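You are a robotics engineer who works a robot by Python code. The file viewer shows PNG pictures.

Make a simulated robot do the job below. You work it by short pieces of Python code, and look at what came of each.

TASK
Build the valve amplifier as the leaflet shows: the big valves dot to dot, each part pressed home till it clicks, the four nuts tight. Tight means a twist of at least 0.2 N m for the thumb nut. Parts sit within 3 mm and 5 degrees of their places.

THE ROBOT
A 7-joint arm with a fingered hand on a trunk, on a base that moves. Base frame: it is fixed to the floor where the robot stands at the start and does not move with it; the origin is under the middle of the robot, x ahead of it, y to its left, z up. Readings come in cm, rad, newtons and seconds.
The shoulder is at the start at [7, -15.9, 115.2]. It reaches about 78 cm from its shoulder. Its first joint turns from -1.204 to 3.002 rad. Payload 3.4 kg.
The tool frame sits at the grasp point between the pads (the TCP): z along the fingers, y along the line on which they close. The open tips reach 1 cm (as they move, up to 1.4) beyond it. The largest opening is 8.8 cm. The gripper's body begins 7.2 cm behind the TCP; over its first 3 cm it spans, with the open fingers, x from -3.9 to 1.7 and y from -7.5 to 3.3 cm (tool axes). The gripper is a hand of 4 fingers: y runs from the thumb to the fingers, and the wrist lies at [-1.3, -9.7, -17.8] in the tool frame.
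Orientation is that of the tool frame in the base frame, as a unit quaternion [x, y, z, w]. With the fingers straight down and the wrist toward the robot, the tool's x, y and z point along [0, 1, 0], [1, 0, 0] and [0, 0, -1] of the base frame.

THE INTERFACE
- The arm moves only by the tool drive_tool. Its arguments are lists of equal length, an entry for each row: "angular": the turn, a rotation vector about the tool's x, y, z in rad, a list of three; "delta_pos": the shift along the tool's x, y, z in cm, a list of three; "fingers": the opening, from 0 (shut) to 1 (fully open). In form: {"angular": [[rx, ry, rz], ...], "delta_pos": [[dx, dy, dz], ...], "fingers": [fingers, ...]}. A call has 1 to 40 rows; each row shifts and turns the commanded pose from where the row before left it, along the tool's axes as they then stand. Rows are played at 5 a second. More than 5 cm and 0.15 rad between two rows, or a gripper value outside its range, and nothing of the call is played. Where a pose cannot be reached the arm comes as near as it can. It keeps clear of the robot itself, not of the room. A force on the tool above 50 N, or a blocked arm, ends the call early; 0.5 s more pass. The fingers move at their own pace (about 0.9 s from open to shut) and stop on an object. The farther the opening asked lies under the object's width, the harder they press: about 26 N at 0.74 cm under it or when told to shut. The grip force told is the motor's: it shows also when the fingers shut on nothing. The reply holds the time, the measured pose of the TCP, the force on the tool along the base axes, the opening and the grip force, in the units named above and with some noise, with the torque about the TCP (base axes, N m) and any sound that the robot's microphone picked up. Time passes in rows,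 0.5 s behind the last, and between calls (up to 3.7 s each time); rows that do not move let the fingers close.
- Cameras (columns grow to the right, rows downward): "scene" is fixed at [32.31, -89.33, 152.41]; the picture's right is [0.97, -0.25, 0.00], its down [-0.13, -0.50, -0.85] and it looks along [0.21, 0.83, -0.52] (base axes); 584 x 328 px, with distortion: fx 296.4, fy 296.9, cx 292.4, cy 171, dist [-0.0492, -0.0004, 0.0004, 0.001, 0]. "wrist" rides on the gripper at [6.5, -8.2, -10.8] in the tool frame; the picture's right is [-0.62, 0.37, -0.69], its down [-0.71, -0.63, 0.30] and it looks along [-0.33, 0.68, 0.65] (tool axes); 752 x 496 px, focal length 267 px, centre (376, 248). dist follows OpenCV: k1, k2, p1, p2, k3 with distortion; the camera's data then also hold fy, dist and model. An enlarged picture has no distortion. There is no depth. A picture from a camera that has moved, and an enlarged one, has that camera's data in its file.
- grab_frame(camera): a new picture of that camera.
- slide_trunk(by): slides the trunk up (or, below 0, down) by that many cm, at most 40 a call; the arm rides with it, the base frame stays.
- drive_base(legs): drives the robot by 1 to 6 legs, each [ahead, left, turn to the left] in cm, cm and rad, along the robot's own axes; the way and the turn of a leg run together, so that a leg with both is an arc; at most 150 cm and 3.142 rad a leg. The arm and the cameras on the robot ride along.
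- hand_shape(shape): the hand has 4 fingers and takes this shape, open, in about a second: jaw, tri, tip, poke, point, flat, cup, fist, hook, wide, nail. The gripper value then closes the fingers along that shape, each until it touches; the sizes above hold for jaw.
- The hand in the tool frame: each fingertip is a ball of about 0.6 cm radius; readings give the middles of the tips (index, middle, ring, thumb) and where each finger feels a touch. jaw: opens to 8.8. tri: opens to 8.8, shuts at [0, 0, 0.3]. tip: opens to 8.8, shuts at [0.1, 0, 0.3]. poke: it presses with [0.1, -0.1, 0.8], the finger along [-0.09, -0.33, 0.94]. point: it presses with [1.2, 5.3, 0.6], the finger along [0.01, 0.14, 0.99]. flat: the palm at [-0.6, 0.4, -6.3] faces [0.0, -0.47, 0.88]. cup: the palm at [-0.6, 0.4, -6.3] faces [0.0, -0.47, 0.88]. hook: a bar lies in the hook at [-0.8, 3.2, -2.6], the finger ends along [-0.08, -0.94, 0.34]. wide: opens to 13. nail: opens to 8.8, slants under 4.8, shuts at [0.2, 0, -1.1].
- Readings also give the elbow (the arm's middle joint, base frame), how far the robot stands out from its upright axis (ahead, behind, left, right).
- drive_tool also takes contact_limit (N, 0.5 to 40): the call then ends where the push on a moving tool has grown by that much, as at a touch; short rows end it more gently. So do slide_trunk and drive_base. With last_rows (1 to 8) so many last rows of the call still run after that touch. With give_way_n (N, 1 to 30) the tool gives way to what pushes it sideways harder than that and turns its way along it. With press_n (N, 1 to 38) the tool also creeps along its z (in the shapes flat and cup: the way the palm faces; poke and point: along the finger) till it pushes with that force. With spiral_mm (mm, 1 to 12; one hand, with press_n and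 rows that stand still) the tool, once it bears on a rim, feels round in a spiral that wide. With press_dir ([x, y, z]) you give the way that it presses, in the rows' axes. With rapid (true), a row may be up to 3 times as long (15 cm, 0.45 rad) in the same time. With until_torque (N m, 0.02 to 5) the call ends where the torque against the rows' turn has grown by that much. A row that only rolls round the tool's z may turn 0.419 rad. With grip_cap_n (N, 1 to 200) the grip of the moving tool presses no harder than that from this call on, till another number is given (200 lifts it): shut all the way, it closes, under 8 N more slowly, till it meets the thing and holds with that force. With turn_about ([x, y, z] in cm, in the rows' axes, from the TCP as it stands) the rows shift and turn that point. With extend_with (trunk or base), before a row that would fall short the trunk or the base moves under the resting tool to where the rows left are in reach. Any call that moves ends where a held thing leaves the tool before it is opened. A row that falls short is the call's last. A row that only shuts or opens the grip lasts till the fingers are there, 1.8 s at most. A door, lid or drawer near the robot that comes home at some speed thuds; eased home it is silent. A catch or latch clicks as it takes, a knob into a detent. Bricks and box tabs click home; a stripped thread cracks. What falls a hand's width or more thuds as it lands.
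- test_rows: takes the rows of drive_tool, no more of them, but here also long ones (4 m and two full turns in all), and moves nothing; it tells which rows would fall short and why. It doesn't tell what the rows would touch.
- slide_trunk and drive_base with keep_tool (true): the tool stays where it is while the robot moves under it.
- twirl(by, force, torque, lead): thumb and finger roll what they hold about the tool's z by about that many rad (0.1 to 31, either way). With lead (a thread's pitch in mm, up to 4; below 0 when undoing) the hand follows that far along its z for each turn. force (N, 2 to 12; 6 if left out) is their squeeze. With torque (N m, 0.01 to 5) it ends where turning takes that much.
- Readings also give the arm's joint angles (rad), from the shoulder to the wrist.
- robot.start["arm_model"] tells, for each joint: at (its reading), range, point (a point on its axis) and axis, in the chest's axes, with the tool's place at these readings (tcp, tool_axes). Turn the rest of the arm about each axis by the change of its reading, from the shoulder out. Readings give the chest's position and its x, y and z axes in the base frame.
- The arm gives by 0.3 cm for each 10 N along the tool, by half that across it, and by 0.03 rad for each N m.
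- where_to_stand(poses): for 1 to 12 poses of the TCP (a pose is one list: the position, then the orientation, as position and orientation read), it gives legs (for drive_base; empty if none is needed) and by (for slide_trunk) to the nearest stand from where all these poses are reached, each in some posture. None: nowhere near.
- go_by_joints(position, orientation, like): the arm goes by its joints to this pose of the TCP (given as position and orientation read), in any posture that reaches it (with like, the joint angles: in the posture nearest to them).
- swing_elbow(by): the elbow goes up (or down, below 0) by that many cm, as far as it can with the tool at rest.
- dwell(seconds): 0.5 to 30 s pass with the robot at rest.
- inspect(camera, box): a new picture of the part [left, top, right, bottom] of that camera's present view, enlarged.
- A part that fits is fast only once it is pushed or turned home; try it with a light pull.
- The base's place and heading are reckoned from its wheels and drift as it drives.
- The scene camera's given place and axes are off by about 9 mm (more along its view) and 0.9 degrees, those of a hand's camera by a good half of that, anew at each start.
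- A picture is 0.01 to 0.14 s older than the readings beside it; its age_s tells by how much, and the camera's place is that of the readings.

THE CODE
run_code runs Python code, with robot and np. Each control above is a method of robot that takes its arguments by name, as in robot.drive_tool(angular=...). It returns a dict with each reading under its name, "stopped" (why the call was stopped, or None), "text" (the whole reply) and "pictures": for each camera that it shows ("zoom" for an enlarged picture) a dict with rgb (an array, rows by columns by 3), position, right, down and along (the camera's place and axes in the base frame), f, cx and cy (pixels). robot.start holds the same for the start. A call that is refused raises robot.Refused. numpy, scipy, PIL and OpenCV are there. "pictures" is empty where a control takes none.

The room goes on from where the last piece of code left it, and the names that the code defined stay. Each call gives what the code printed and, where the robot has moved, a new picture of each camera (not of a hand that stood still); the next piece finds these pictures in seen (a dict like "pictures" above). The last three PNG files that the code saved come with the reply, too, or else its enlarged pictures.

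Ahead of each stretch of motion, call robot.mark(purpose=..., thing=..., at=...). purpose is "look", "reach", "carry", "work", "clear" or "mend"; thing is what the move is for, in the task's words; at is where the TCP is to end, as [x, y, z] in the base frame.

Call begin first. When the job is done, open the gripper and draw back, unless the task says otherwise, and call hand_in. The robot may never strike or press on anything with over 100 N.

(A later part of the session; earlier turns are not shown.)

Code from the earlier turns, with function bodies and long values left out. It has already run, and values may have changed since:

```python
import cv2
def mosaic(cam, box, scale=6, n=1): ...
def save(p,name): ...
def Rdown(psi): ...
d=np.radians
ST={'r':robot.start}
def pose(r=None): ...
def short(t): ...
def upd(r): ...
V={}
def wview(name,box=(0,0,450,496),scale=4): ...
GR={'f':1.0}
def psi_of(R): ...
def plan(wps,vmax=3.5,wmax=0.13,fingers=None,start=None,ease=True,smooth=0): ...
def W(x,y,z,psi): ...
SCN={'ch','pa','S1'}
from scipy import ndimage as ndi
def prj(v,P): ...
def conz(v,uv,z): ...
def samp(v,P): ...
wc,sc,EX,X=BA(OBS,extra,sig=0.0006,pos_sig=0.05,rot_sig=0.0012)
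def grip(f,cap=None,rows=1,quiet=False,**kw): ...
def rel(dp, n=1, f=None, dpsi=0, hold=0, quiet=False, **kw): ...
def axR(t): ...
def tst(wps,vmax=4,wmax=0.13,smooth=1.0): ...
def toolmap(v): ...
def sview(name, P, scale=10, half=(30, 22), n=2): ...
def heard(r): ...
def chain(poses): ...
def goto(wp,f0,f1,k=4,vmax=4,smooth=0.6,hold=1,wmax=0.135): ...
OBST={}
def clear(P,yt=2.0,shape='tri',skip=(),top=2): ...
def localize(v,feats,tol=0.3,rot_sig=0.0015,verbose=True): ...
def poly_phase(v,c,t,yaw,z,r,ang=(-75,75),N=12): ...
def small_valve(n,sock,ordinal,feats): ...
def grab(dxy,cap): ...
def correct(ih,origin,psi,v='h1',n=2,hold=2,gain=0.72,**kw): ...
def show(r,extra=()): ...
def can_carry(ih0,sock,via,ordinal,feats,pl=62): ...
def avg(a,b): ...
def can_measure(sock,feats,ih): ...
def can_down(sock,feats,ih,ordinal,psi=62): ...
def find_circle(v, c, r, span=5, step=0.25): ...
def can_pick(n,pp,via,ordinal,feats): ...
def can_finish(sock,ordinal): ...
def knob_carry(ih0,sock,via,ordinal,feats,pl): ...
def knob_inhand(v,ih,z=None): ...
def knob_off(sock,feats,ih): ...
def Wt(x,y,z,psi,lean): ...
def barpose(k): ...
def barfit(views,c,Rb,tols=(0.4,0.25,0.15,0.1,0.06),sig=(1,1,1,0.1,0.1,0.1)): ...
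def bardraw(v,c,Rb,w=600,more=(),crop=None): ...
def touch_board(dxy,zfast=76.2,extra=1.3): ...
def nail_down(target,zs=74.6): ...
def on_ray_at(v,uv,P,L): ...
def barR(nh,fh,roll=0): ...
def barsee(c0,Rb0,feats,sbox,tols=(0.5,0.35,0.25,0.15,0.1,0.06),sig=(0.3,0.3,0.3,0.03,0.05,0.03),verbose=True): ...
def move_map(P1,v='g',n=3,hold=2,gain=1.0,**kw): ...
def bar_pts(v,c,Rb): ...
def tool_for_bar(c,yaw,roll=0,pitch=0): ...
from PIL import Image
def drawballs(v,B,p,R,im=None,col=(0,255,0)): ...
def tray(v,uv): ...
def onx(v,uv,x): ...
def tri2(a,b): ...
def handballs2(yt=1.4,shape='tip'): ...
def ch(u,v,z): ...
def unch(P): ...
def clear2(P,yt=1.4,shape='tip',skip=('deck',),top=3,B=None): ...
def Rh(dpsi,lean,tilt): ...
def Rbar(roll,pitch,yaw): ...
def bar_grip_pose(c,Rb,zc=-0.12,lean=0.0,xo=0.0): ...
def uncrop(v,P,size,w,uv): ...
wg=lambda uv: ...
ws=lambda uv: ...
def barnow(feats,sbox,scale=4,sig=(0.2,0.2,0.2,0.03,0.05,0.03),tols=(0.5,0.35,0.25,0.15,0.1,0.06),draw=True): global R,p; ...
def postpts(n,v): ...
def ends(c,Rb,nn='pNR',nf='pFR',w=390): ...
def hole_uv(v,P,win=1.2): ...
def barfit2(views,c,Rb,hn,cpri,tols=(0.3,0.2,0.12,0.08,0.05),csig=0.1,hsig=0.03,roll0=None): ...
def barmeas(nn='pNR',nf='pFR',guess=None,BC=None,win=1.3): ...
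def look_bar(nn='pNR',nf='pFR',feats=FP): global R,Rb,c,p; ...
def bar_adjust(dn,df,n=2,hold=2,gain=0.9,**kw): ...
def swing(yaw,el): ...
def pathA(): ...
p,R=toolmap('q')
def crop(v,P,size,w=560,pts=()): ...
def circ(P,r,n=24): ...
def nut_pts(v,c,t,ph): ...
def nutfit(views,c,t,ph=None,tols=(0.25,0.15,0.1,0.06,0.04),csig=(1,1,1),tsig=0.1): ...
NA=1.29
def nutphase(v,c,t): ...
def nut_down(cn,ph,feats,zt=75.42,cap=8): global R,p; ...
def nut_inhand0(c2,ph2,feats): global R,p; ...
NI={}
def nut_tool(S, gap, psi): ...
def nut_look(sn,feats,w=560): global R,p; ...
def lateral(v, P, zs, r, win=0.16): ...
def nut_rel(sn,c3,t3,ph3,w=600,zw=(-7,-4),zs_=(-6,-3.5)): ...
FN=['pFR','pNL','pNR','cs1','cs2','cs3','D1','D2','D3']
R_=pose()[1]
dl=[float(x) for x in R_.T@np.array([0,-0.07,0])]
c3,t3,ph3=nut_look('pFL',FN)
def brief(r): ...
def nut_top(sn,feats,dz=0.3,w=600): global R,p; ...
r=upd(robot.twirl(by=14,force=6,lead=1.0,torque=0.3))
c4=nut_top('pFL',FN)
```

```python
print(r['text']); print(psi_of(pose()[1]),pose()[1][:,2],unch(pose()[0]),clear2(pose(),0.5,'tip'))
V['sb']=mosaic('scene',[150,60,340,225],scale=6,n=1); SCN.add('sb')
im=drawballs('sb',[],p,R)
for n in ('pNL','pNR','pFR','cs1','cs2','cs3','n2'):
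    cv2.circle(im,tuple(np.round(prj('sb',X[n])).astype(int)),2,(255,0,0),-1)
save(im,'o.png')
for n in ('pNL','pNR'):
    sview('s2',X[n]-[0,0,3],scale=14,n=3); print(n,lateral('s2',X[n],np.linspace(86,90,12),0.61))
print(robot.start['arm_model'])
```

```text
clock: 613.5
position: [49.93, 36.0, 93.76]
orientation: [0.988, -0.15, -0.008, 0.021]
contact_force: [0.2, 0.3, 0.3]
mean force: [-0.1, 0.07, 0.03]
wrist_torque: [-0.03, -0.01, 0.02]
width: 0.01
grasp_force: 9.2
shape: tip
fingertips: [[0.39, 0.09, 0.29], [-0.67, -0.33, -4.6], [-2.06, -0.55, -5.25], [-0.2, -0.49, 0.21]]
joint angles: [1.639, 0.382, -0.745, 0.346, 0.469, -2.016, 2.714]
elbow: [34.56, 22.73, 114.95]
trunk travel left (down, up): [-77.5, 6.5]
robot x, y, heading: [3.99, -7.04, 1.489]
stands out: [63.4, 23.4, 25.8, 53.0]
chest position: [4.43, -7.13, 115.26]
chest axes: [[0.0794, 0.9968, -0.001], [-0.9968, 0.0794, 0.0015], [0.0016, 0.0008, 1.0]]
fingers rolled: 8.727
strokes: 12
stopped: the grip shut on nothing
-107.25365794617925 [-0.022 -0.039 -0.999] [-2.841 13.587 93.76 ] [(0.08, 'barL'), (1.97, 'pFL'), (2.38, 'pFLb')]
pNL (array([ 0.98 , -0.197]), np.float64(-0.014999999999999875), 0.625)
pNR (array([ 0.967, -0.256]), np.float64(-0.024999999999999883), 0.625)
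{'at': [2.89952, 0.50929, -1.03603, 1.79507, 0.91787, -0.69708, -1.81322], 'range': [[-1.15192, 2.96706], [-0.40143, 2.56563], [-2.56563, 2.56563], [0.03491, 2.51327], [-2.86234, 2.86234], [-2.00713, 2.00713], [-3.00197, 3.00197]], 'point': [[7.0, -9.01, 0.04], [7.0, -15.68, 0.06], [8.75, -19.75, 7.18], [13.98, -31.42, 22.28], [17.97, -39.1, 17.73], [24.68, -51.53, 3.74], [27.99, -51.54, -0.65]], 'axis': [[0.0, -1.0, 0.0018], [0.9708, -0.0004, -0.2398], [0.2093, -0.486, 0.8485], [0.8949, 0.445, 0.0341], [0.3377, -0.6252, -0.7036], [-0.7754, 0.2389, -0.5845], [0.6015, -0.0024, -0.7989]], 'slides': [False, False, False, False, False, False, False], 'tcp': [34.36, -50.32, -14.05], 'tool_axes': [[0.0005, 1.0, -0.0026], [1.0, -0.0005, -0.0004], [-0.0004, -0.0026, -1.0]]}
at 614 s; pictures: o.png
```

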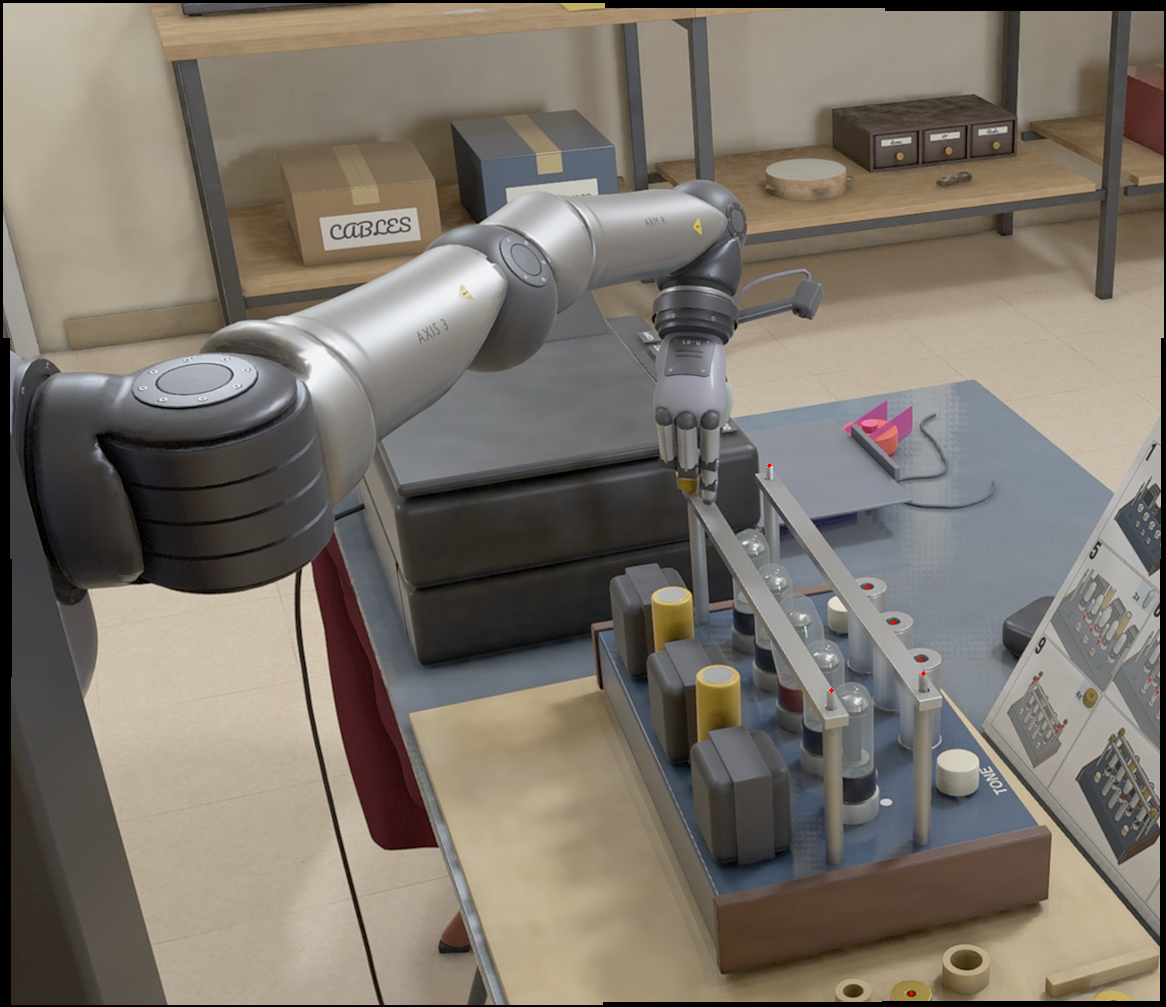

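```python
S=X['pFL']; p0,R0=pose()
ph=nutphase('g',c4,[0,0]); print(ph)
cc,tt,ph,q=nutfit(['g'],c4,[0,0],ph[0],tols=(0.1,0.06,0.04),csig=(0.1,0.1,0.1),tsig=0.01); print(ph,q)
ps=30+ph if ph<20 else ph
wp=[(p0+[0,-0.3,2.6],Rdown(d(-103))),W(S[0]+0.3,S[1]-2.5,96.6,-70),W(S[0],S[1]-0.5,96.6,-20),W(S[0],S[1],96.2,ps),W(S[0]-0.1,S[1]-0.1,95.6,ps)]
print(tst(wp,3,0.135,0.5),chain(wp+[W(S[0],S[1],93.65,ps),W(S[0],S[1],93.65,ps-70)]))
robot.mark(purpose='mend',thing='thumb nut',at=[float(S[0]),float(S[1]),93.7])
r=goto(wp,0,0.44,k=4,vmax=2.0,smooth=0.4,hold=2); show(r,['fingertips'])
c4=nut_top('pFL',FN,0.22)
```

```text
(np.float64(21.0), np.float64(1.37), np.float64(1.53))
25.029861441979868 (0.0122, 0.69)
(None, 19) None
t 618.2 p [49.19 39.51 95.48] psi 25.1 F [-0.2, 0.1, -0.1] w 3.72 g 0.1 mF [-0.26, 0.37, -0.23] | joint angles [2.368, 0.045, -0.525, 1.744, -0.435, -0.197, 1.124] | elbow [24.87, 19.14, 133.09]
t 618.2 p [49.19 39.51 95.48] psi 25.1 F [-0.2, 0.1, -0.1] w 3.72 g 0.1 mF [-0.26, 0.37, -0.23] | fingertips [[-0.01, 2.46, 0.28], [-0.69, -0.37, -4.04], [-2.09, -0.58, -4.74], [-0.06, -2.54, 0.31]]
loc g [-0.082 -0.183  0.049] [-0.018  0.008 -0.041] res mm 0.04 ['D2', 'D3']
 nut top - stud top [-0.082  0.043  0.351] (0.0148, 0.61) in tool [0.13 0.23 1.15] phase (np.float64(7.5), np.float64(1.3), np.float64(1.53))
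at 618 s; pictures: scene, wrist, o.png
```

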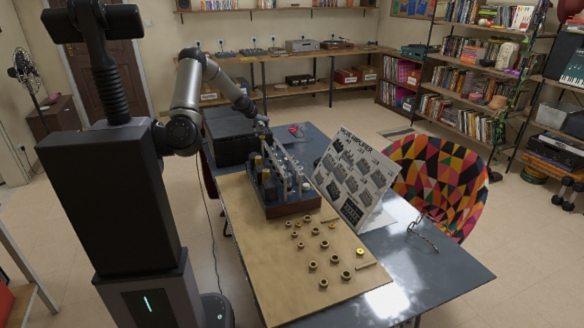

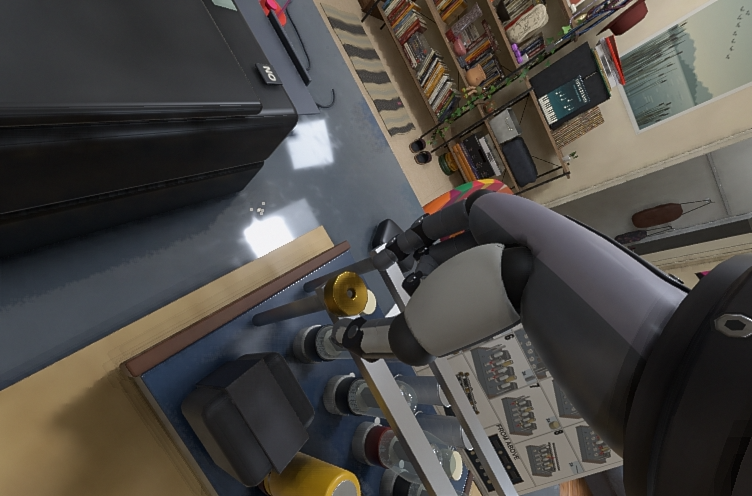

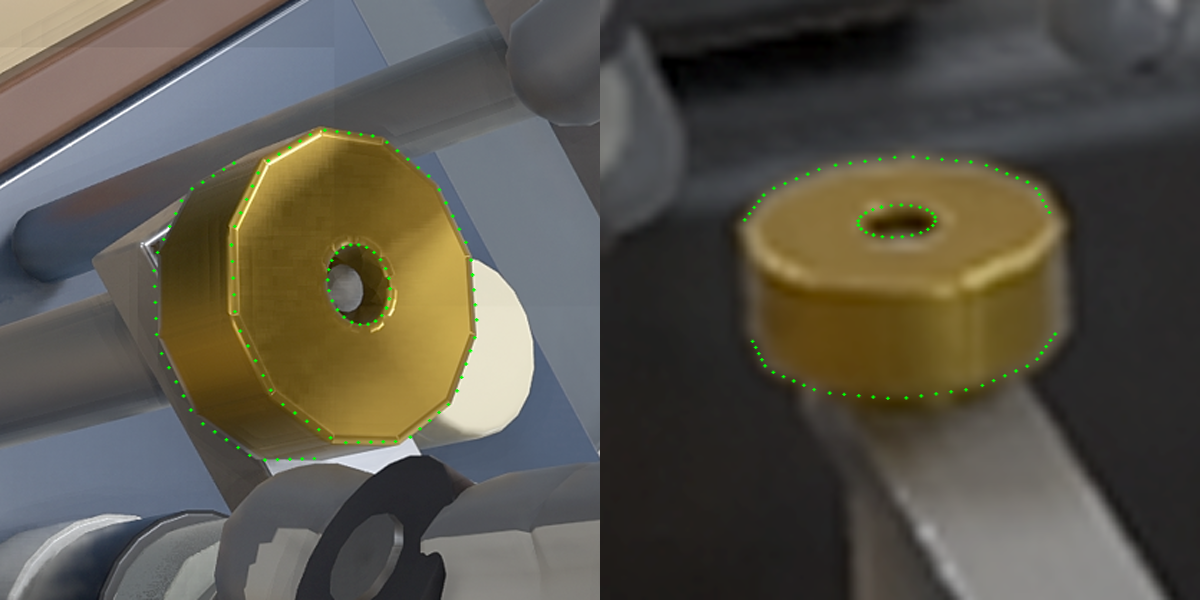

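```python
for uv in [(323,129),(264,160),(230,228),(232,316),(270,395),(331,442),(400,441),(476,333),(470,257),(441,187),(385,139)]:
    q=conz('g',uncrop('g',c4-[0,0,0.8],2.6,600,uv),c4[2]-0.02)-c4; print(round(np.degrees(np.arctan2(q[1],q[0]))%30,1),round(np.hypot(*q[:2]),2),end=' | ')
print()
def nutphase(v,c,t):
    # score of straight edges: gradient summed along each flat, best radial offset per flat
    Rn=axR(t); hw=NA*np.tan(np.pi/12); out=[]
    for ph in np.arange(0,30,1.0):
        sc=0
        for k in range(12):
            a=d(ph+30*k); nr=np.array([np.cos(a),np.sin(a),0]); tg=np.array([-np.sin(a),np.cos(a),0])
            rr=np.arange(-0.1,0.1,0.008); ss=np.linspace(-0.95,0.95,15)*hw
            I=np.sqrt(samp(v,((NA+rr)[None,:,None]*nr+ss[:,None,None]*tg)@Rn.T+c).astype(float)+6).mean(0)
            sc+=np.sqrt(np.linalg.norm(ndi.gaussian_filter1d(I,1.0,axis=0,order=1),axis=1).max())
        out.append(sc)
    out=np.array(out); z=(out*np.exp(2j*np.pi*np.arange(30)/30)).sum(); return round(float(np.angle(z)/2/np.pi*30%30),1),int(out.argmax()),round(float(out.max()/out.min()),2)
print(nutphase('g',c4,[0,0]))
Image.fromarray(np.zeros((8,8,3),np.uint8)).save('o.png')
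```

```text
15.9 1.31 | 17.2 1.32 | 17.2 1.33 | 17.1 1.33 | 16.6 1.33 | 16.2 1.33 | 17.7 1.3 | 17.6 1.32 | 16.6 1.31 | 15.3 1.34 | 16.2 1.32 | 
(2.3, 2, 1.53)
at 618 s; pictures: o.png
```

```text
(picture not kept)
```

```python
R1=Rdown(d(32)); tg=np.r_[c4[:2]-(R1@np.array([0.08,0.15,0]))[:2],p[2]-1.8]
robot.mark(purpose='mend',thing='thumb nut',at=[float(x) for x in tg])
r=move_map((tg,R1),v='g',n=3,hold=2,gain=0.8)
wview('g',(200,150,520,420),scale=5); localize('g',['D2','D3']); p,R=toolmap('g')
cc,tt,ph,q=nutfit(['g'],S+[0,0,0.24],[0,0],2,tols=(0.25,0.15,0.08,0.05),csig=(1,1,0.01),tsig=0.001); o=R.T@(cc-p); print(o,q)
save(crop('g',cc-[0,0,0.5],3,560,[nut_pts('g',cc,tt,ph)[0]]),'o.png')
e=o[:2]-[0.08,0.15]
assert np.hypot(*e)<0.4
dl=[float(0.8*e[0]),float(0.8*e[1]),0.] if np.hypot(*e)>0.1 else [0,0,0]
r=upd(robot.drive_tool(angular=[[0,0,0]]*6,delta_pos=[dl]+[[0,0,0]]*5,fingers=[0.44,0,0,0,0,0],grip_cap_n=22)); GR['f']=0; brief(r)
```

```text
t 619.3 p [49.28 39.55 93.79] psi 32.1 F [-0.2, -0.3, 0.2] w 3.72 g 0.0 mF [-0.21, 0.46, -0.13]
loc g [0. 0. 0.] [0. 0. 0.] res mm -1.00 []
[ 0.075  0.054 -0.603] (0.0129, 0.65)
clock: 621.6
position: [49.27, 39.54, 93.78]
contact_force: [-1.1, -0.9, -0.5]
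mean force: [-0.17, -0.19, -0.19]
wrist_torque: [0.0, 0.0, -0.01]
width: 1.93
grasp_force: 21.4
fingertips: [[-0.01, 1.72, 0.35], [-0.69, -0.25, -4.79], [-2.08, -0.62, -5.33], [0.0, -1.51, 0.23]]
touch: [[0.03, 1.39, 0.33], -, -, [0.0, -1.08, 0.23]]
joints allow a turn about the tool's z of: [2.094, -2.618]
at 622 s; pictures: scene, wrist, o.png
```

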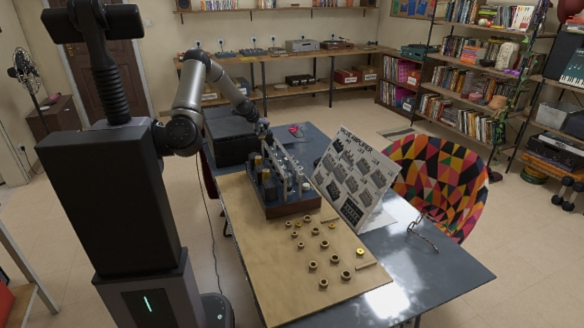

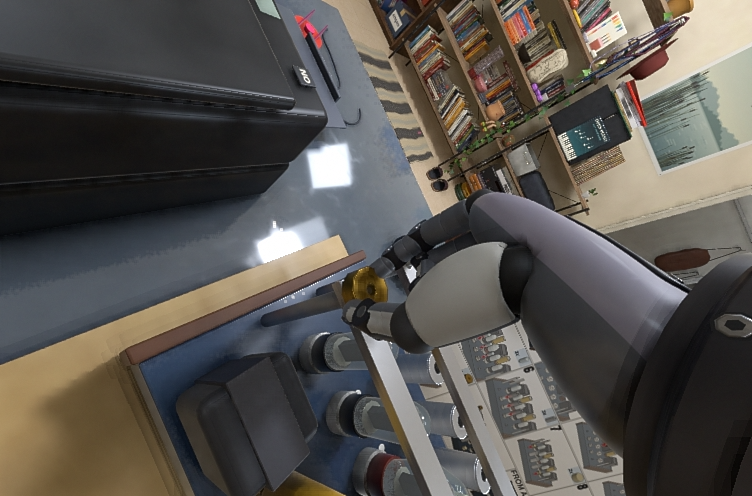

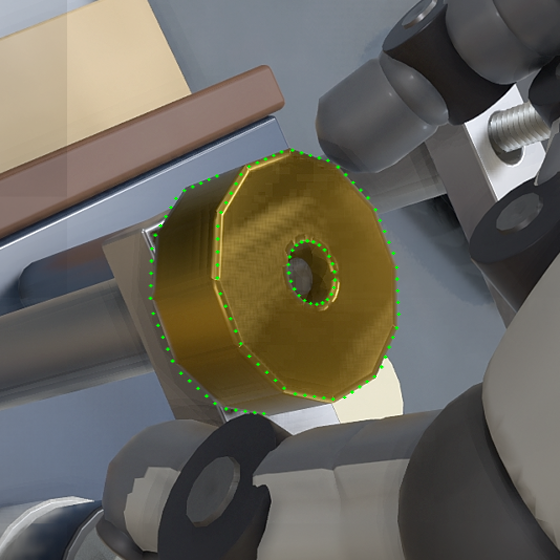

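```python
def tighten(n=18,step=0.035,tq=0.28):
    ps0=psi_of(pose()[1]); A=[[0,0,step]]*n; D=[[0,0,0]]*n
    t=short(robot.test_rows(angular=A,delta_pos=D,fingers=[0]*n)['text']); assert not t,t
    r=upd(robot.drive_tool(angular=A,delta_pos=D,fingers=[0.]*n,until_torque=tq,turn_about=[0.0,0.08,0.0])); brief(r); print('turned',ps0-psi_of(pose()[1]),heard(r)); return r
def nut_ph(S):
    global p,R
    wview('g',(200,150,520,420),scale=5); p,R=toolmap('g'); EX.pop('g',None)
    c0=p+R@np.array([0.07,0.15,-0.58]); cc,tt,ph,q=nutfit(['g'],c0,[0,0],None,tols=(0.25,0.15,0.08,0.05),csig=(1,1,0.01),tsig=0.001); ph=nutphase('g',cc,tt); print('nut in tool',(R.T@(cc-p)).round(2),'phase',ph,q)
    save(crop('g',cc-[0,0,0.5],3,560,[nut_pts('g',cc,tt,ph[0])[0]]),'o.png'); return ph[0]
nut_ph(S)
robot.mark(purpose='work',thing='thumb nut',at=[float(x) for x in pose()[0]])
r=tighten(); nut_ph(S)
```

```text
nut in tool [ 0.08  0.07 -0.58] phase (2.3, 2, 1.52) (0.015, 0.56)
clock: 626.3
position: [49.3, 39.53, 93.74]
contact_force: [-0.2, -0.1, 0.1]
wrist_torque: [0.03, -0.04, 0.27]
width: 2.0
grasp_force: 22.2
fingertips: [[0.15, 1.62, 0.25], [-0.73, -0.26, -4.89], [-2.14, -0.41, -5.49], [-0.28, -1.41, 0.25]]
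touch: [[0.31, 1.4, 0.34], -, -, [-0.16, -1.04, 0.25]]
joints allow a turn about the tool's z of: [1.571, -3.142]
stopped in row 15: the torque grew by the amount asked; the commanded pose is now the measured one
turned 26.588068433694936 None
nut in tool [ 0.14  0.09 -0.58] phase (1.1, 1, 1.46) (0.0148, 0.61)
at 626 s; pictures: scene, wrist, o.png
```

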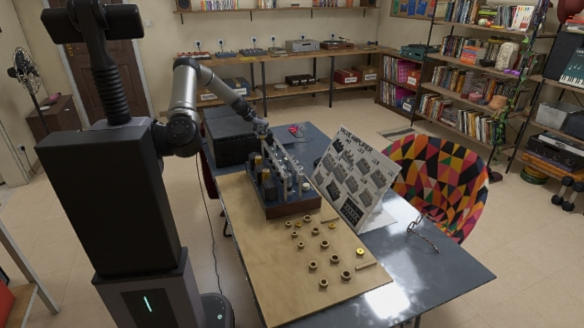

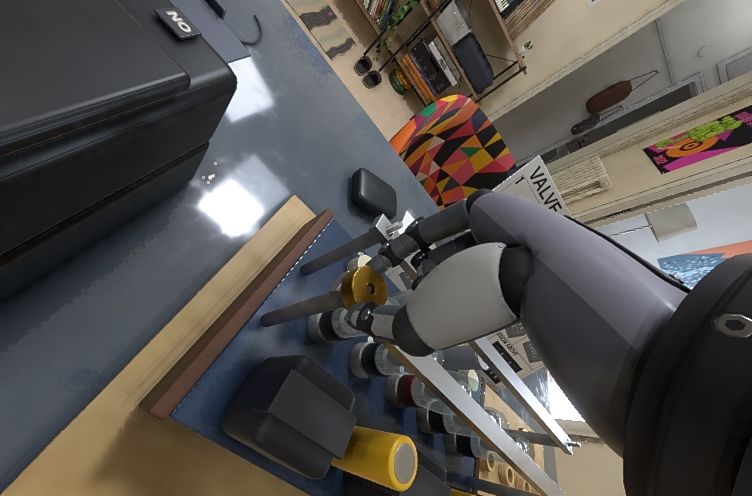

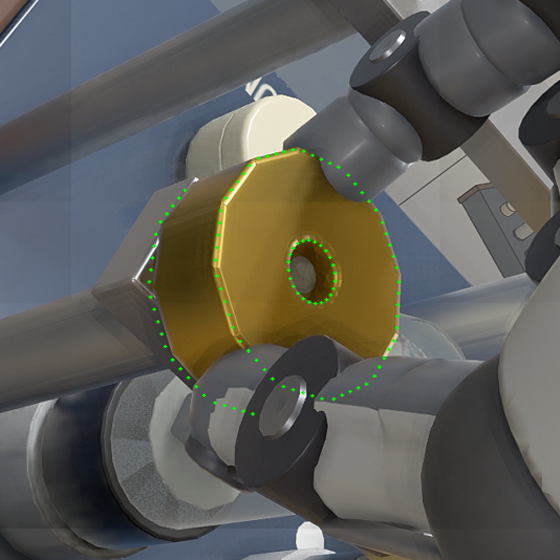

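```python
def to_nut(name,via,psi,prev='thumb nut'):
    global p,R
    n=X[name]; p0,R0=pose()
    wp=[(p0+[0,0,3.0],R0)]+via+[W(n[0],n[1],82,psi),W(n[0],n[1]-0.05,77.4,psi)]
    PP=plan(wp,4,0.135,smooth=0.5); cl=[min(clear2(P,2.5,'tip',top=1)[0],clear(P,2.5,'tip',skip=tuple(OBST),top=1)[0]) for P in PP]; print(cl[0],min(cl[1:]),tst(wp,4,0.135,0.5))
    assert min(cl[1:])[0]>1.0
    robot.mark(purpose='reach',thing='thumb nut',at=[float(n[0]),float(n[1]),75.4])
    r=goto(wp,0.44,0.44,vmax=4,smooth=0.5,hold=2)
def see_nut(name,feats):
    global p,R
    n=X[name]; wview('q',(100,60,520,496),scale=5); localize('q',feats); p,R=toolmap('q')
    cn,tn,ph,q=nutfit(['q'],n,[0,0],None,csig=(1,1,0.01),tsig=0.001); ph=nutphase('q',cn,tn); print('nut',(cn-n).round(2),ph,q,'in tool',(R.T@(cn-p)).round(2))
    save(crop('q',cn-[0,0,0.5],3,560,[nut_pts('q',cn,tn,ph[0])[0]]),'o.png'); return cn,ph[0]
robot.mark(purpose='clear',thing='thumb nut',at=[float(x) for x in pose()[0]+[0,0,3]])
r=grip(0.44,rows=1)
OBST['nFL']=('c',X['pFL'][0],X['pFL'][1],1.35,94.35)
to_nut('n3',[W(55,24,97.6,8),W(62.5,3,97,10)],10)
cn,ph=see_nut('n3',['n2','n4','pNR','pNL'])
```

```text
t 627.8 p [49.15 39.53 93.7 ] psi 5.2 F [-0.7, 0.3, -0.1] w 4.00 g 0.1 mF [0.07, 0.02, 0.45] | fingertips [[0.0, 2.47, 0.24], [-0.74, -0.33, -4.0], [-2.08, -0.54, -4.7], [-0.02, -2.54, 0.21]]
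(0.75, 'nFL') (2.41, 'nFL') (None, 18)
t 632.6 p [68.53 -7.47 77.59] psi 9.8 F [0.4, -0.6, 0.6] w 4.00 g 0.0 mF [-0.19, -0.01, -0.14] | joint angles [2.58, 1.223, -1.4, 1.597, -0.843, 0.592, 0.859] | elbow [47.95, 0.36, 120.68]
loc q [-0.031  0.033 -0.091] [ 0.012  0.009 -0.001] res mm 0.01 ['n4']
nut [0.   0.02 0.  ] (2.7, 3, 1.7) (0.0094, 0.74) in tool [0.15 0.03 1.59]
at 633 s; pictures: scene, wrist, o.png
```

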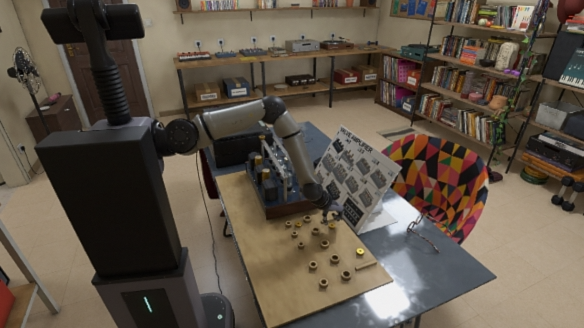

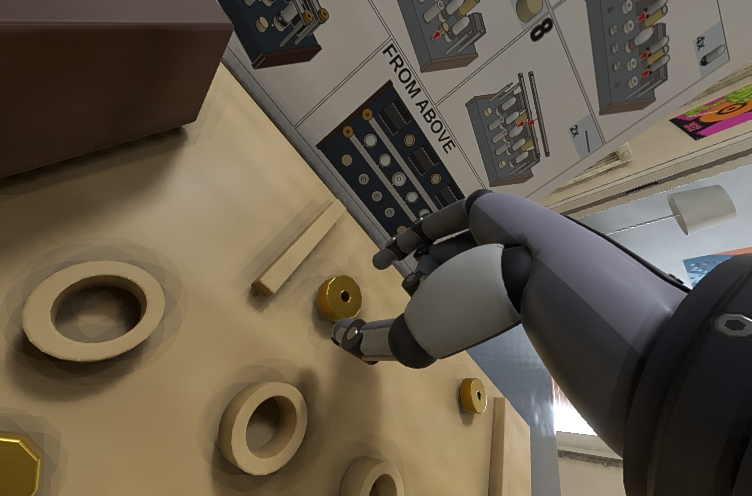

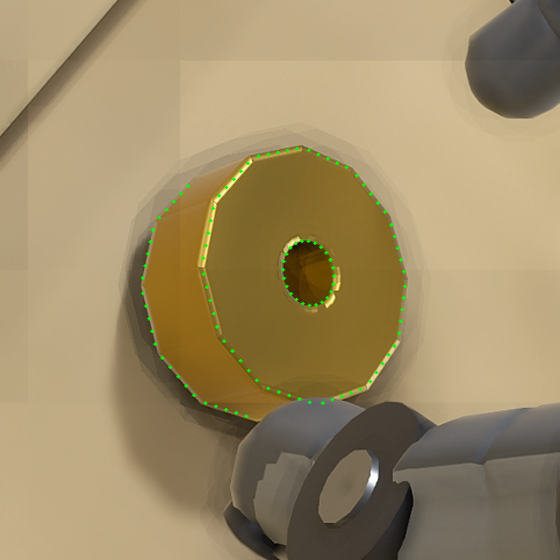

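```python
NC=np.array([0.07,0.14])
c2,ph2=nut_down(cn,ph,['n2','n4'])
assert ST['r']['width']>1.9
nut_inhand0(c2,ph2,['n2','n4'])
def carry_nut(sn,via,psi,gap=0.6):
    p0,R0=pose(); S=X[sn]; T=nut_tool(S,2.2,psi); back=via[-1][0]-T[0]; back[2]=0; back*=1.5/np.linalg.norm(back)
    wp=[(p0+[0,0,3.5],R0)]+via+[(T[0]+back,T[1]),nut_tool(S,gap,psi)]
    PP=plan(wp,3.6,0.135,smooth=0.6); cl=[min(clear2((P[0]-[0,0,0.4],P[1]),1.9,'tip',top=1,skip=('deck',sn))[0],clear(P,2.0,'tip',skip=tuple(OBST),top=1)[0]) for P in PP]; print(min(cl),tst(wp,3.6,0.135,0.6),chain(wp+[W(S[0],S[1],93.7,psi),W(S[0],S[1],93.7,psi-60)]))
    assert min(cl)[0]>1.0
    robot.mark(purpose='carry',thing='thumb nut',at=[float(x) for x in wp[-1][0]])
    r=goto(wp,0,0,vmax=3.6,smooth=0.6,hold=3); print(r.get('touch'))
carry_nut('pFR',[W(66,-5,91,10),W(63.5,4,97.6,16),W(59,24,98,28)],32)
FN2=['pNL','pNR','cs1','cs2','cs3','D1','D2','D3']
c3,t3,ph3=nut_look('pFR',FN2); off,c4,t4,ph4=nut_rel('pFR',c3+[-0.1,0.03,0.12],t3,ph3,700)
```

```text
t 633.6 p [68.5  -7.5  75.48] psi 3.1 F [-0.5, 0.0, -0.6] w 4.00 g 0.1 mF [0.82, -0.17, -0.47]
loc q [-0.081 -0.015 -0.076] [ 0.008  0.01  -0.011] res mm 0.01 ['n4']
nut [-0.014 -0.023 -0.   ] 3.7 (0.0115, 0.73) in tool [ 0.033  0.068 -0.507]
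t 636.0 p [68.4  -7.48 75.35] psi 3.1 F [0.3, 0.1, -0.2] w 2.24 g 3.2 mF [0.12, -0.33, 0.06] | fingertips [[-0.02, 1.62, 0.22], [-0.64, -0.23, -4.72], [-2.14, -0.5, -5.31], [0.03, -1.95, 0.16]]
[[0.05, 1.21, 0.3], None, None, [0.12, -1.48, 0.17]]
loc q [-0.027 -0.024  0.014] [-0.003  0.    -0.005] res mm 0.00 ['n4']
in hand {'o': array([ 0.145,  0.001, -0.563]), 'a': array([-0.03 , -0.019, -0.999]), 'ph': np.float64(2.310096564844396)} (0.0076, 0.83) [ 1.891 -0.855]
(1.56, 'barR') (None, 20) None
t 641.4 p [55.73 40.12 95.31] psi 31.7 F [0.0, 0.0, 0.1] w 2.05 g 3.5 mF [0.16, 0.14, -0.59] | joint angles [2.449, 0.529, -0.297, 1.517, -1.18, -0.428, 1.312] | elbow [36.66, 14.42, 131.46]
[[0.17, 1.2, 0.41], None, None, [0.21, -1.36, 0.2]]
loc g [-0.008 -0.071  0.031] [-0.012 -0.001 -0.005] res mm 0.00 ['D2']
 nut (0.01, 0.67) in tool [ 0.31 -0.01 -0.56] world tilt [0.5 1.4] bottom - stud [0.035 0.165 0.436]
 nut (0.0181, 0.53) shift [ 0.   -0.02 -0.03] tilt [-0.1  3. ] post [(0.04, 0.59), (0.0, 0.61)] [-0.007 -0.039] bottom - stud [-0.042  0.176  0.526] top z 1.92
at 641 s; pictures: scene, wrist, o.png
```

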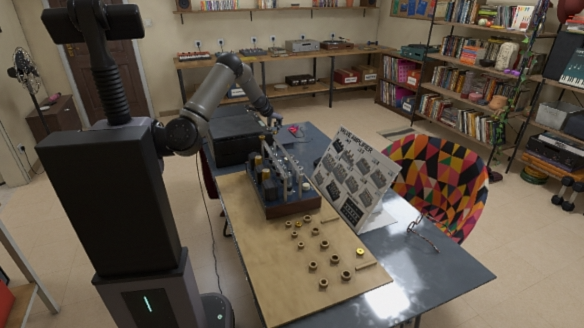

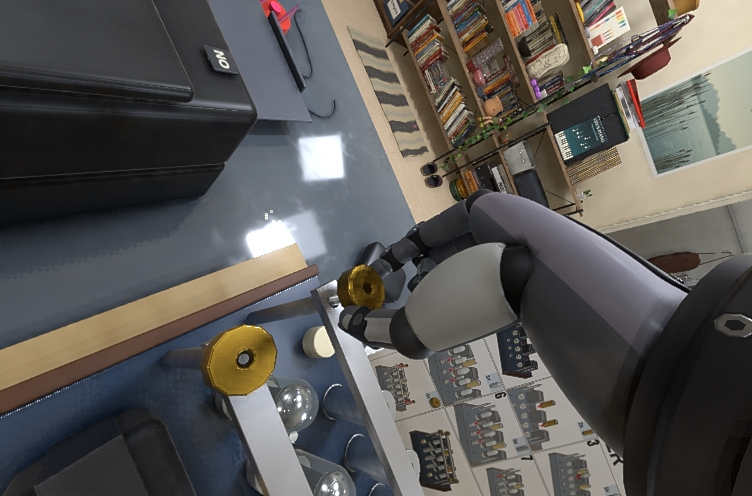

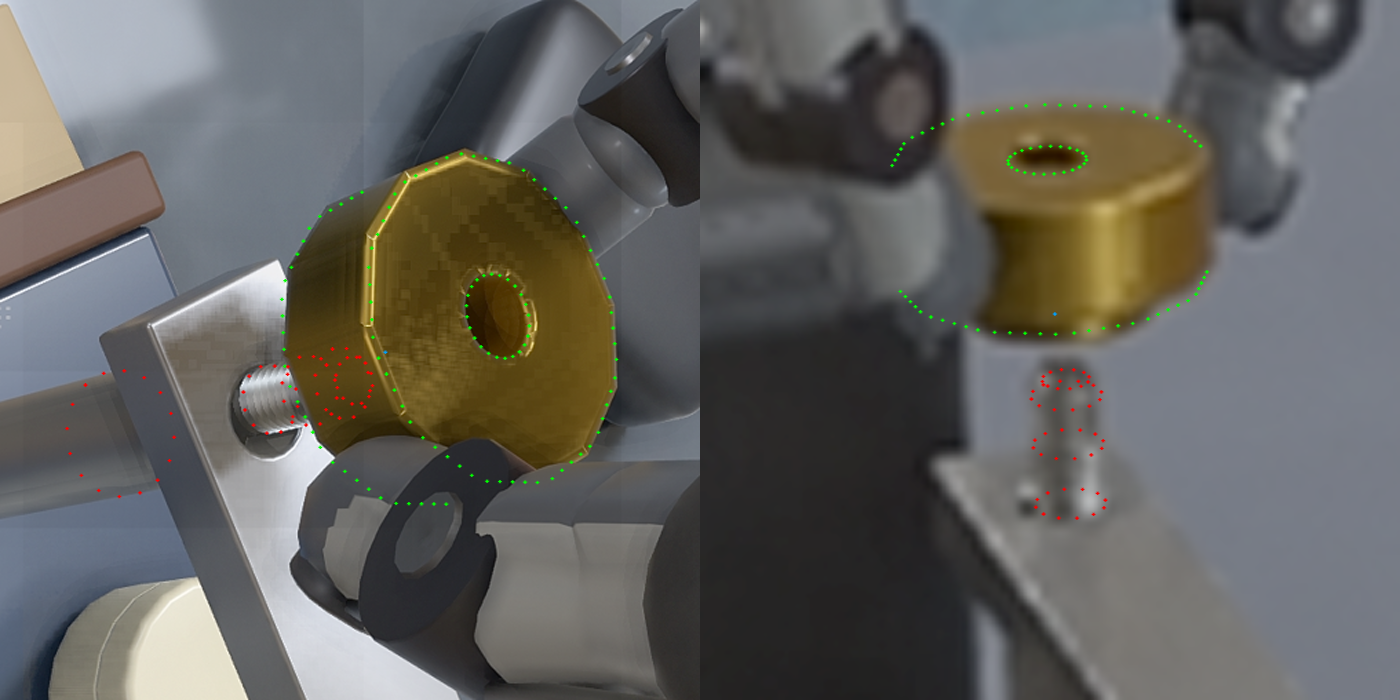

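```python
NI['o']=np.array([0.31,-0.01,-0.56])
robot.mark(purpose='carry',thing='thumb nut',at=[float(x) for x in pose()[0]+[0.03,-0.15,-1.3]])
r=rel([0.03,-0.14,-0.3],n=2,hold=2); print(r.get('touch'))
c3,t3,ph3=nut_look('pFR',FN2); off,c4,t4,ph4=nut_rel('pFR',c3+[-0.1,0.03,0.12],t3,ph3,600)
```

```text
t 642.3 p [55.92 40.11 95.06] psi 31.7 F [0.1, -1.2, -0.7] w 2.05 g 3.5 mF [-0.42, -0.2, -0.57]
[[0.15, 1.14, 0.47], None, None, [0.21, -1.4, 0.26]]
loc g [-0.001 -0.101  0.047] [-0.017 -0.003 -0.006] res mm 0.01 ['D2']
 nut (0.0096, 0.66) in tool [ 0.31 -0.01 -0.55] world tilt [0.4 1.1] bottom - stud [0.058 0.008 0.217]
 nut (0.0176, 0.54) shift [ 0.01 -0.02 -0.03] tilt [0.1 4.3] post [(0.02, 0.59), (0.0, 0.61)] [-0.003 -0.02 ] bottom - stud [-0.018 -0.04   0.313] top z 1.71
at 642 s; pictures: scene, wrist, o.png
```

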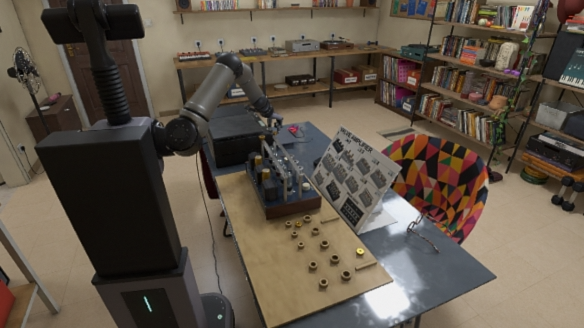

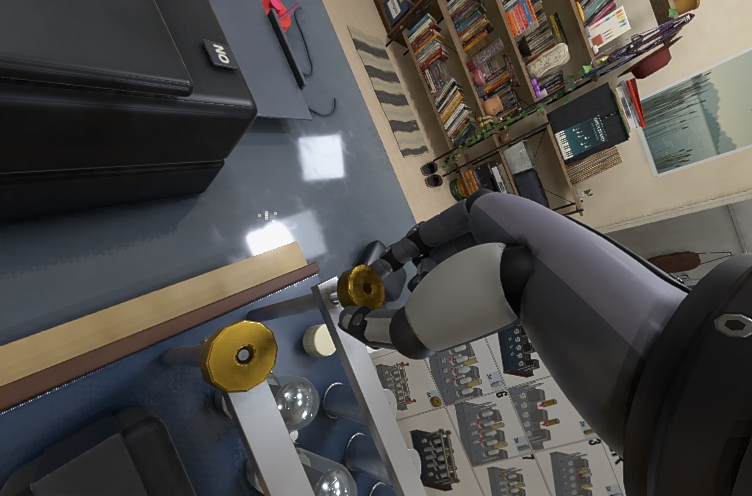

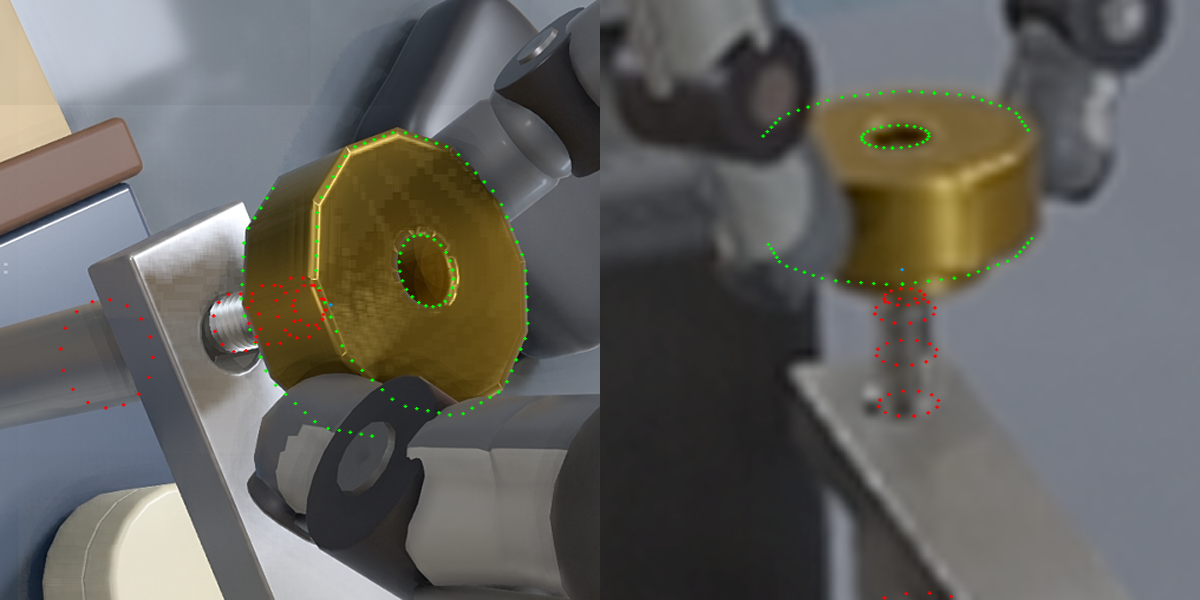

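```python
robot.mark(purpose='carry',thing='thumb nut',at=[float(x) for x in pose()[0]-[0,0,1.05]])
r=rel([0,0,-0.85],n=5,hold=1,contact_limit=2.5)
r=grip(0,rows=6,press_n=2); print(r.get('touch'),heard(r))
c3,t3,ph3=nut_look('pFR',FN2); off,c4,t4,ph4=nut_rel('pFR',c3+[-0.1,0.03,0.12],t3,ph3,600)
```

```text
t 644.2 p [55.89 40.06 94.13] psi 31.7 F [1.8, -1.4, -0.6] w 2.05 g 3.8
t 645.5 p [55.74 40.02 94.07] psi 31.7 F [1.7, -1.3, 2.7] w 2.16 g 7.3 mF [1.11, -1.33, 1.17] | fingertips [[0.03, 1.49, 0.32], [-0.68, -0.23, -4.89], [-2.09, -0.39, -5.35], [-0.04, -1.86, 0.14]]
[[0.13, 1.2, 0.27], None, None, [0.18, -1.4, 0.21]] None
loc g [-0.048  0.015 -0.029] [ 0.004  0.008 -0.002] res mm 0.00 ['D2']
 nut (0.014, 0.69) in tool [ 0.22  0.04 -0.57] world tilt [-0.4 -2.6] bottom - stud [ 0.103  0.059 -0.826]
 nut (0.0183, 0.53) shift [-0.01 -0.01 -0.01] tilt [-0.7 -0.2] post [(0.01, 0.59), (0.0, 0.61)] [-0.002 -0.01 ] bottom - stud [ 0.005  0.027 -0.715] top z 0.68
at 646 s; pictures: scene, wrist, o.png
```

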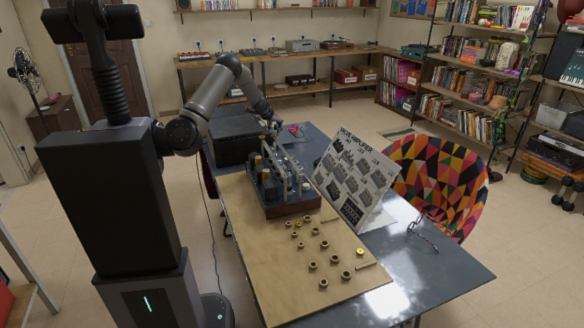

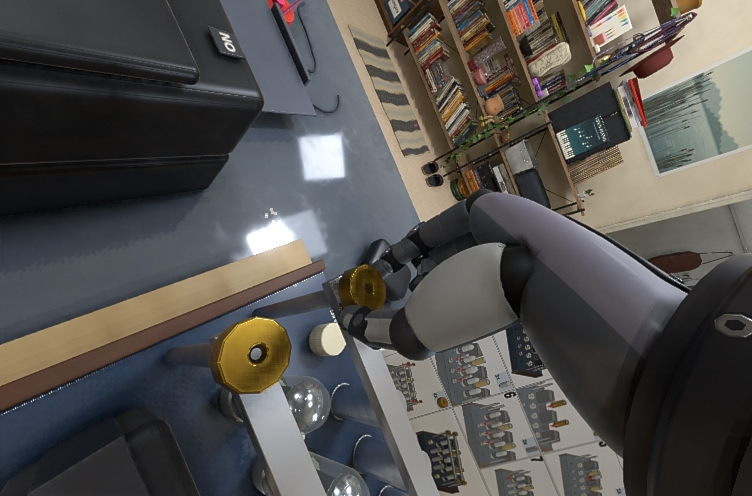

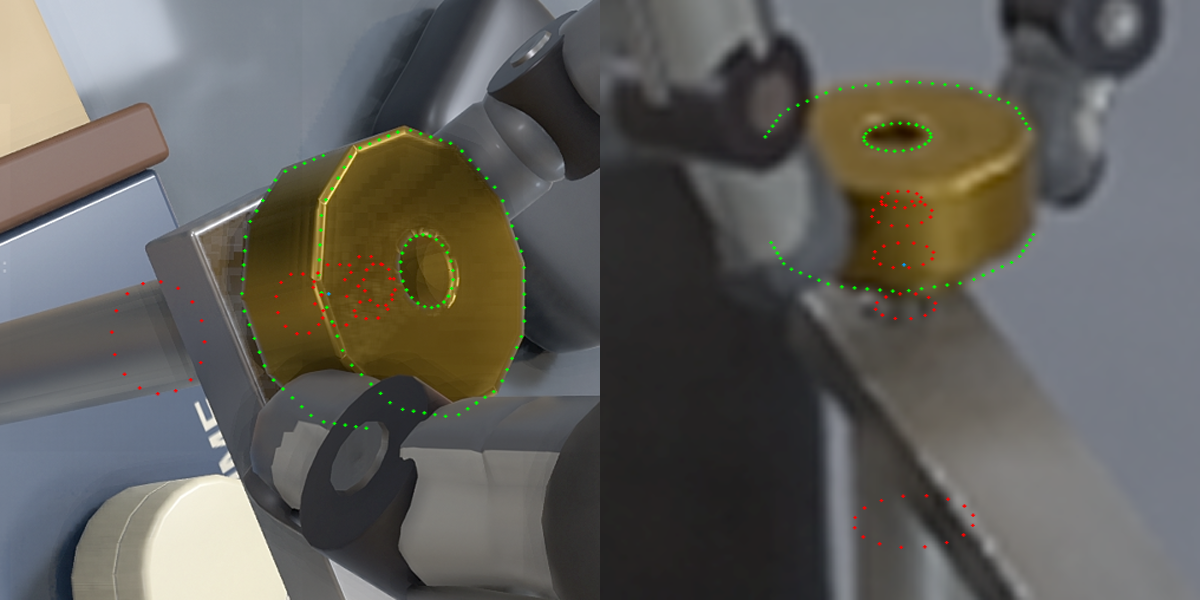

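```python
robot.mark(purpose='work',thing='thumb nut',at=[float(x) for x in pose()[0]-[0,0,0.4]])
r=upd(robot.drive_tool(angular=[[0,0,0]],delta_pos=[[0.15,-0.03,0]],fingers=[0.]))
r=upd(robot.twirl(by=18,force=6,lead=1.0,torque=0.08)); brief(r)
c4=nut_top('pFR',FN2,0.4)
```

```text
clock: 701.4
position: [55.59, 40.17, 93.71]
contact_force: [-0.7, -0.3, 0.5]
wrist_torque: [-0.03, 0.01, 0.0]
width: 2.49
grasp_force: 0.2
fingertips: [[0.75, 1.84, 0.3], [-0.84, -0.2, -4.32], [-2.04, -0.52, -5.05], [-0.61, -2.05, 0.31]]
fingers rolled: 18.099
strokes: 28
loc g [0. 0. 0.] [0. 0. 0.] res mm -1.00 []
 nut top - stud top [-0.006  0.111  0.278] (0.0139, 0.61) in tool [ 0.09 -0.03 -0.69] phase (18.4, 18, 1.72)
at 701 s; pictures: scene, wrist, o.png
```

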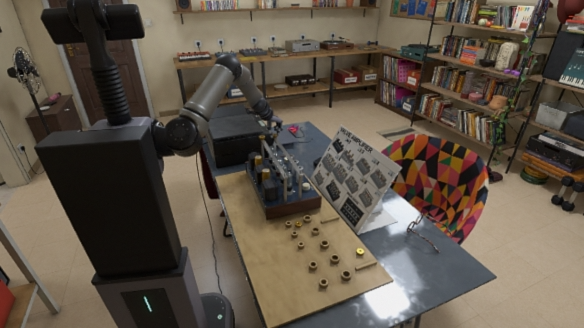

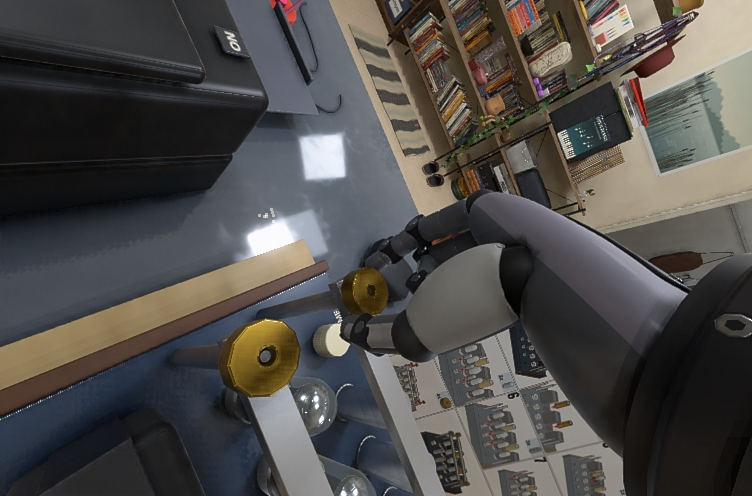

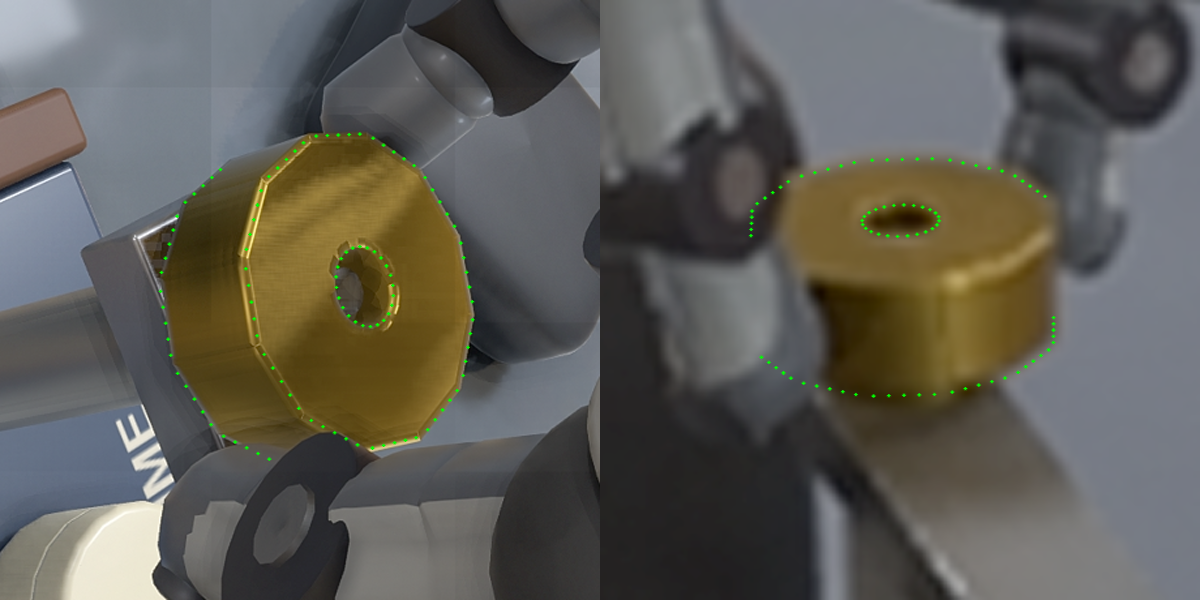

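```python
r=upd(robot.twirl(by=10,force=6,lead=1.0,torque=0.08)); brief(r)
c4=nut_top('pFR',FN2,0.25)
```

```text
clock: 730.9
position: [55.57, 40.21, 93.45]
contact_force: [0.9, 0.4, 0.3]
mean force: [-0.01, -0.07, 0.16]
wrist_torque: [0.01, 0.0, -0.01]
width: 2.98
grasp_force: 0.0
fingertips: [[-0.04, 2.01, 0.3], [-0.72, -0.25, -4.01], [-2.09, -0.59, -4.74], [-0.01, -2.11, 0.19]]
fingers rolled: 3.648
strokes: 7
stopped: the twist at the wrist rose to the torque asked for
loc g [ 0.001 -0.116  0.025] [ 0.001  0.001 -0.045] res mm 0.05 ['D1', 'D2', 'D3']
 nut top - stud top [-0.062  0.047  0.294] (0.0186, 0.52) in tool [ 0.09 -0.13 -0.9 ] phase (1.9, 2, 1.57)
at 731 s; pictures: scene, wrist, o.png
```

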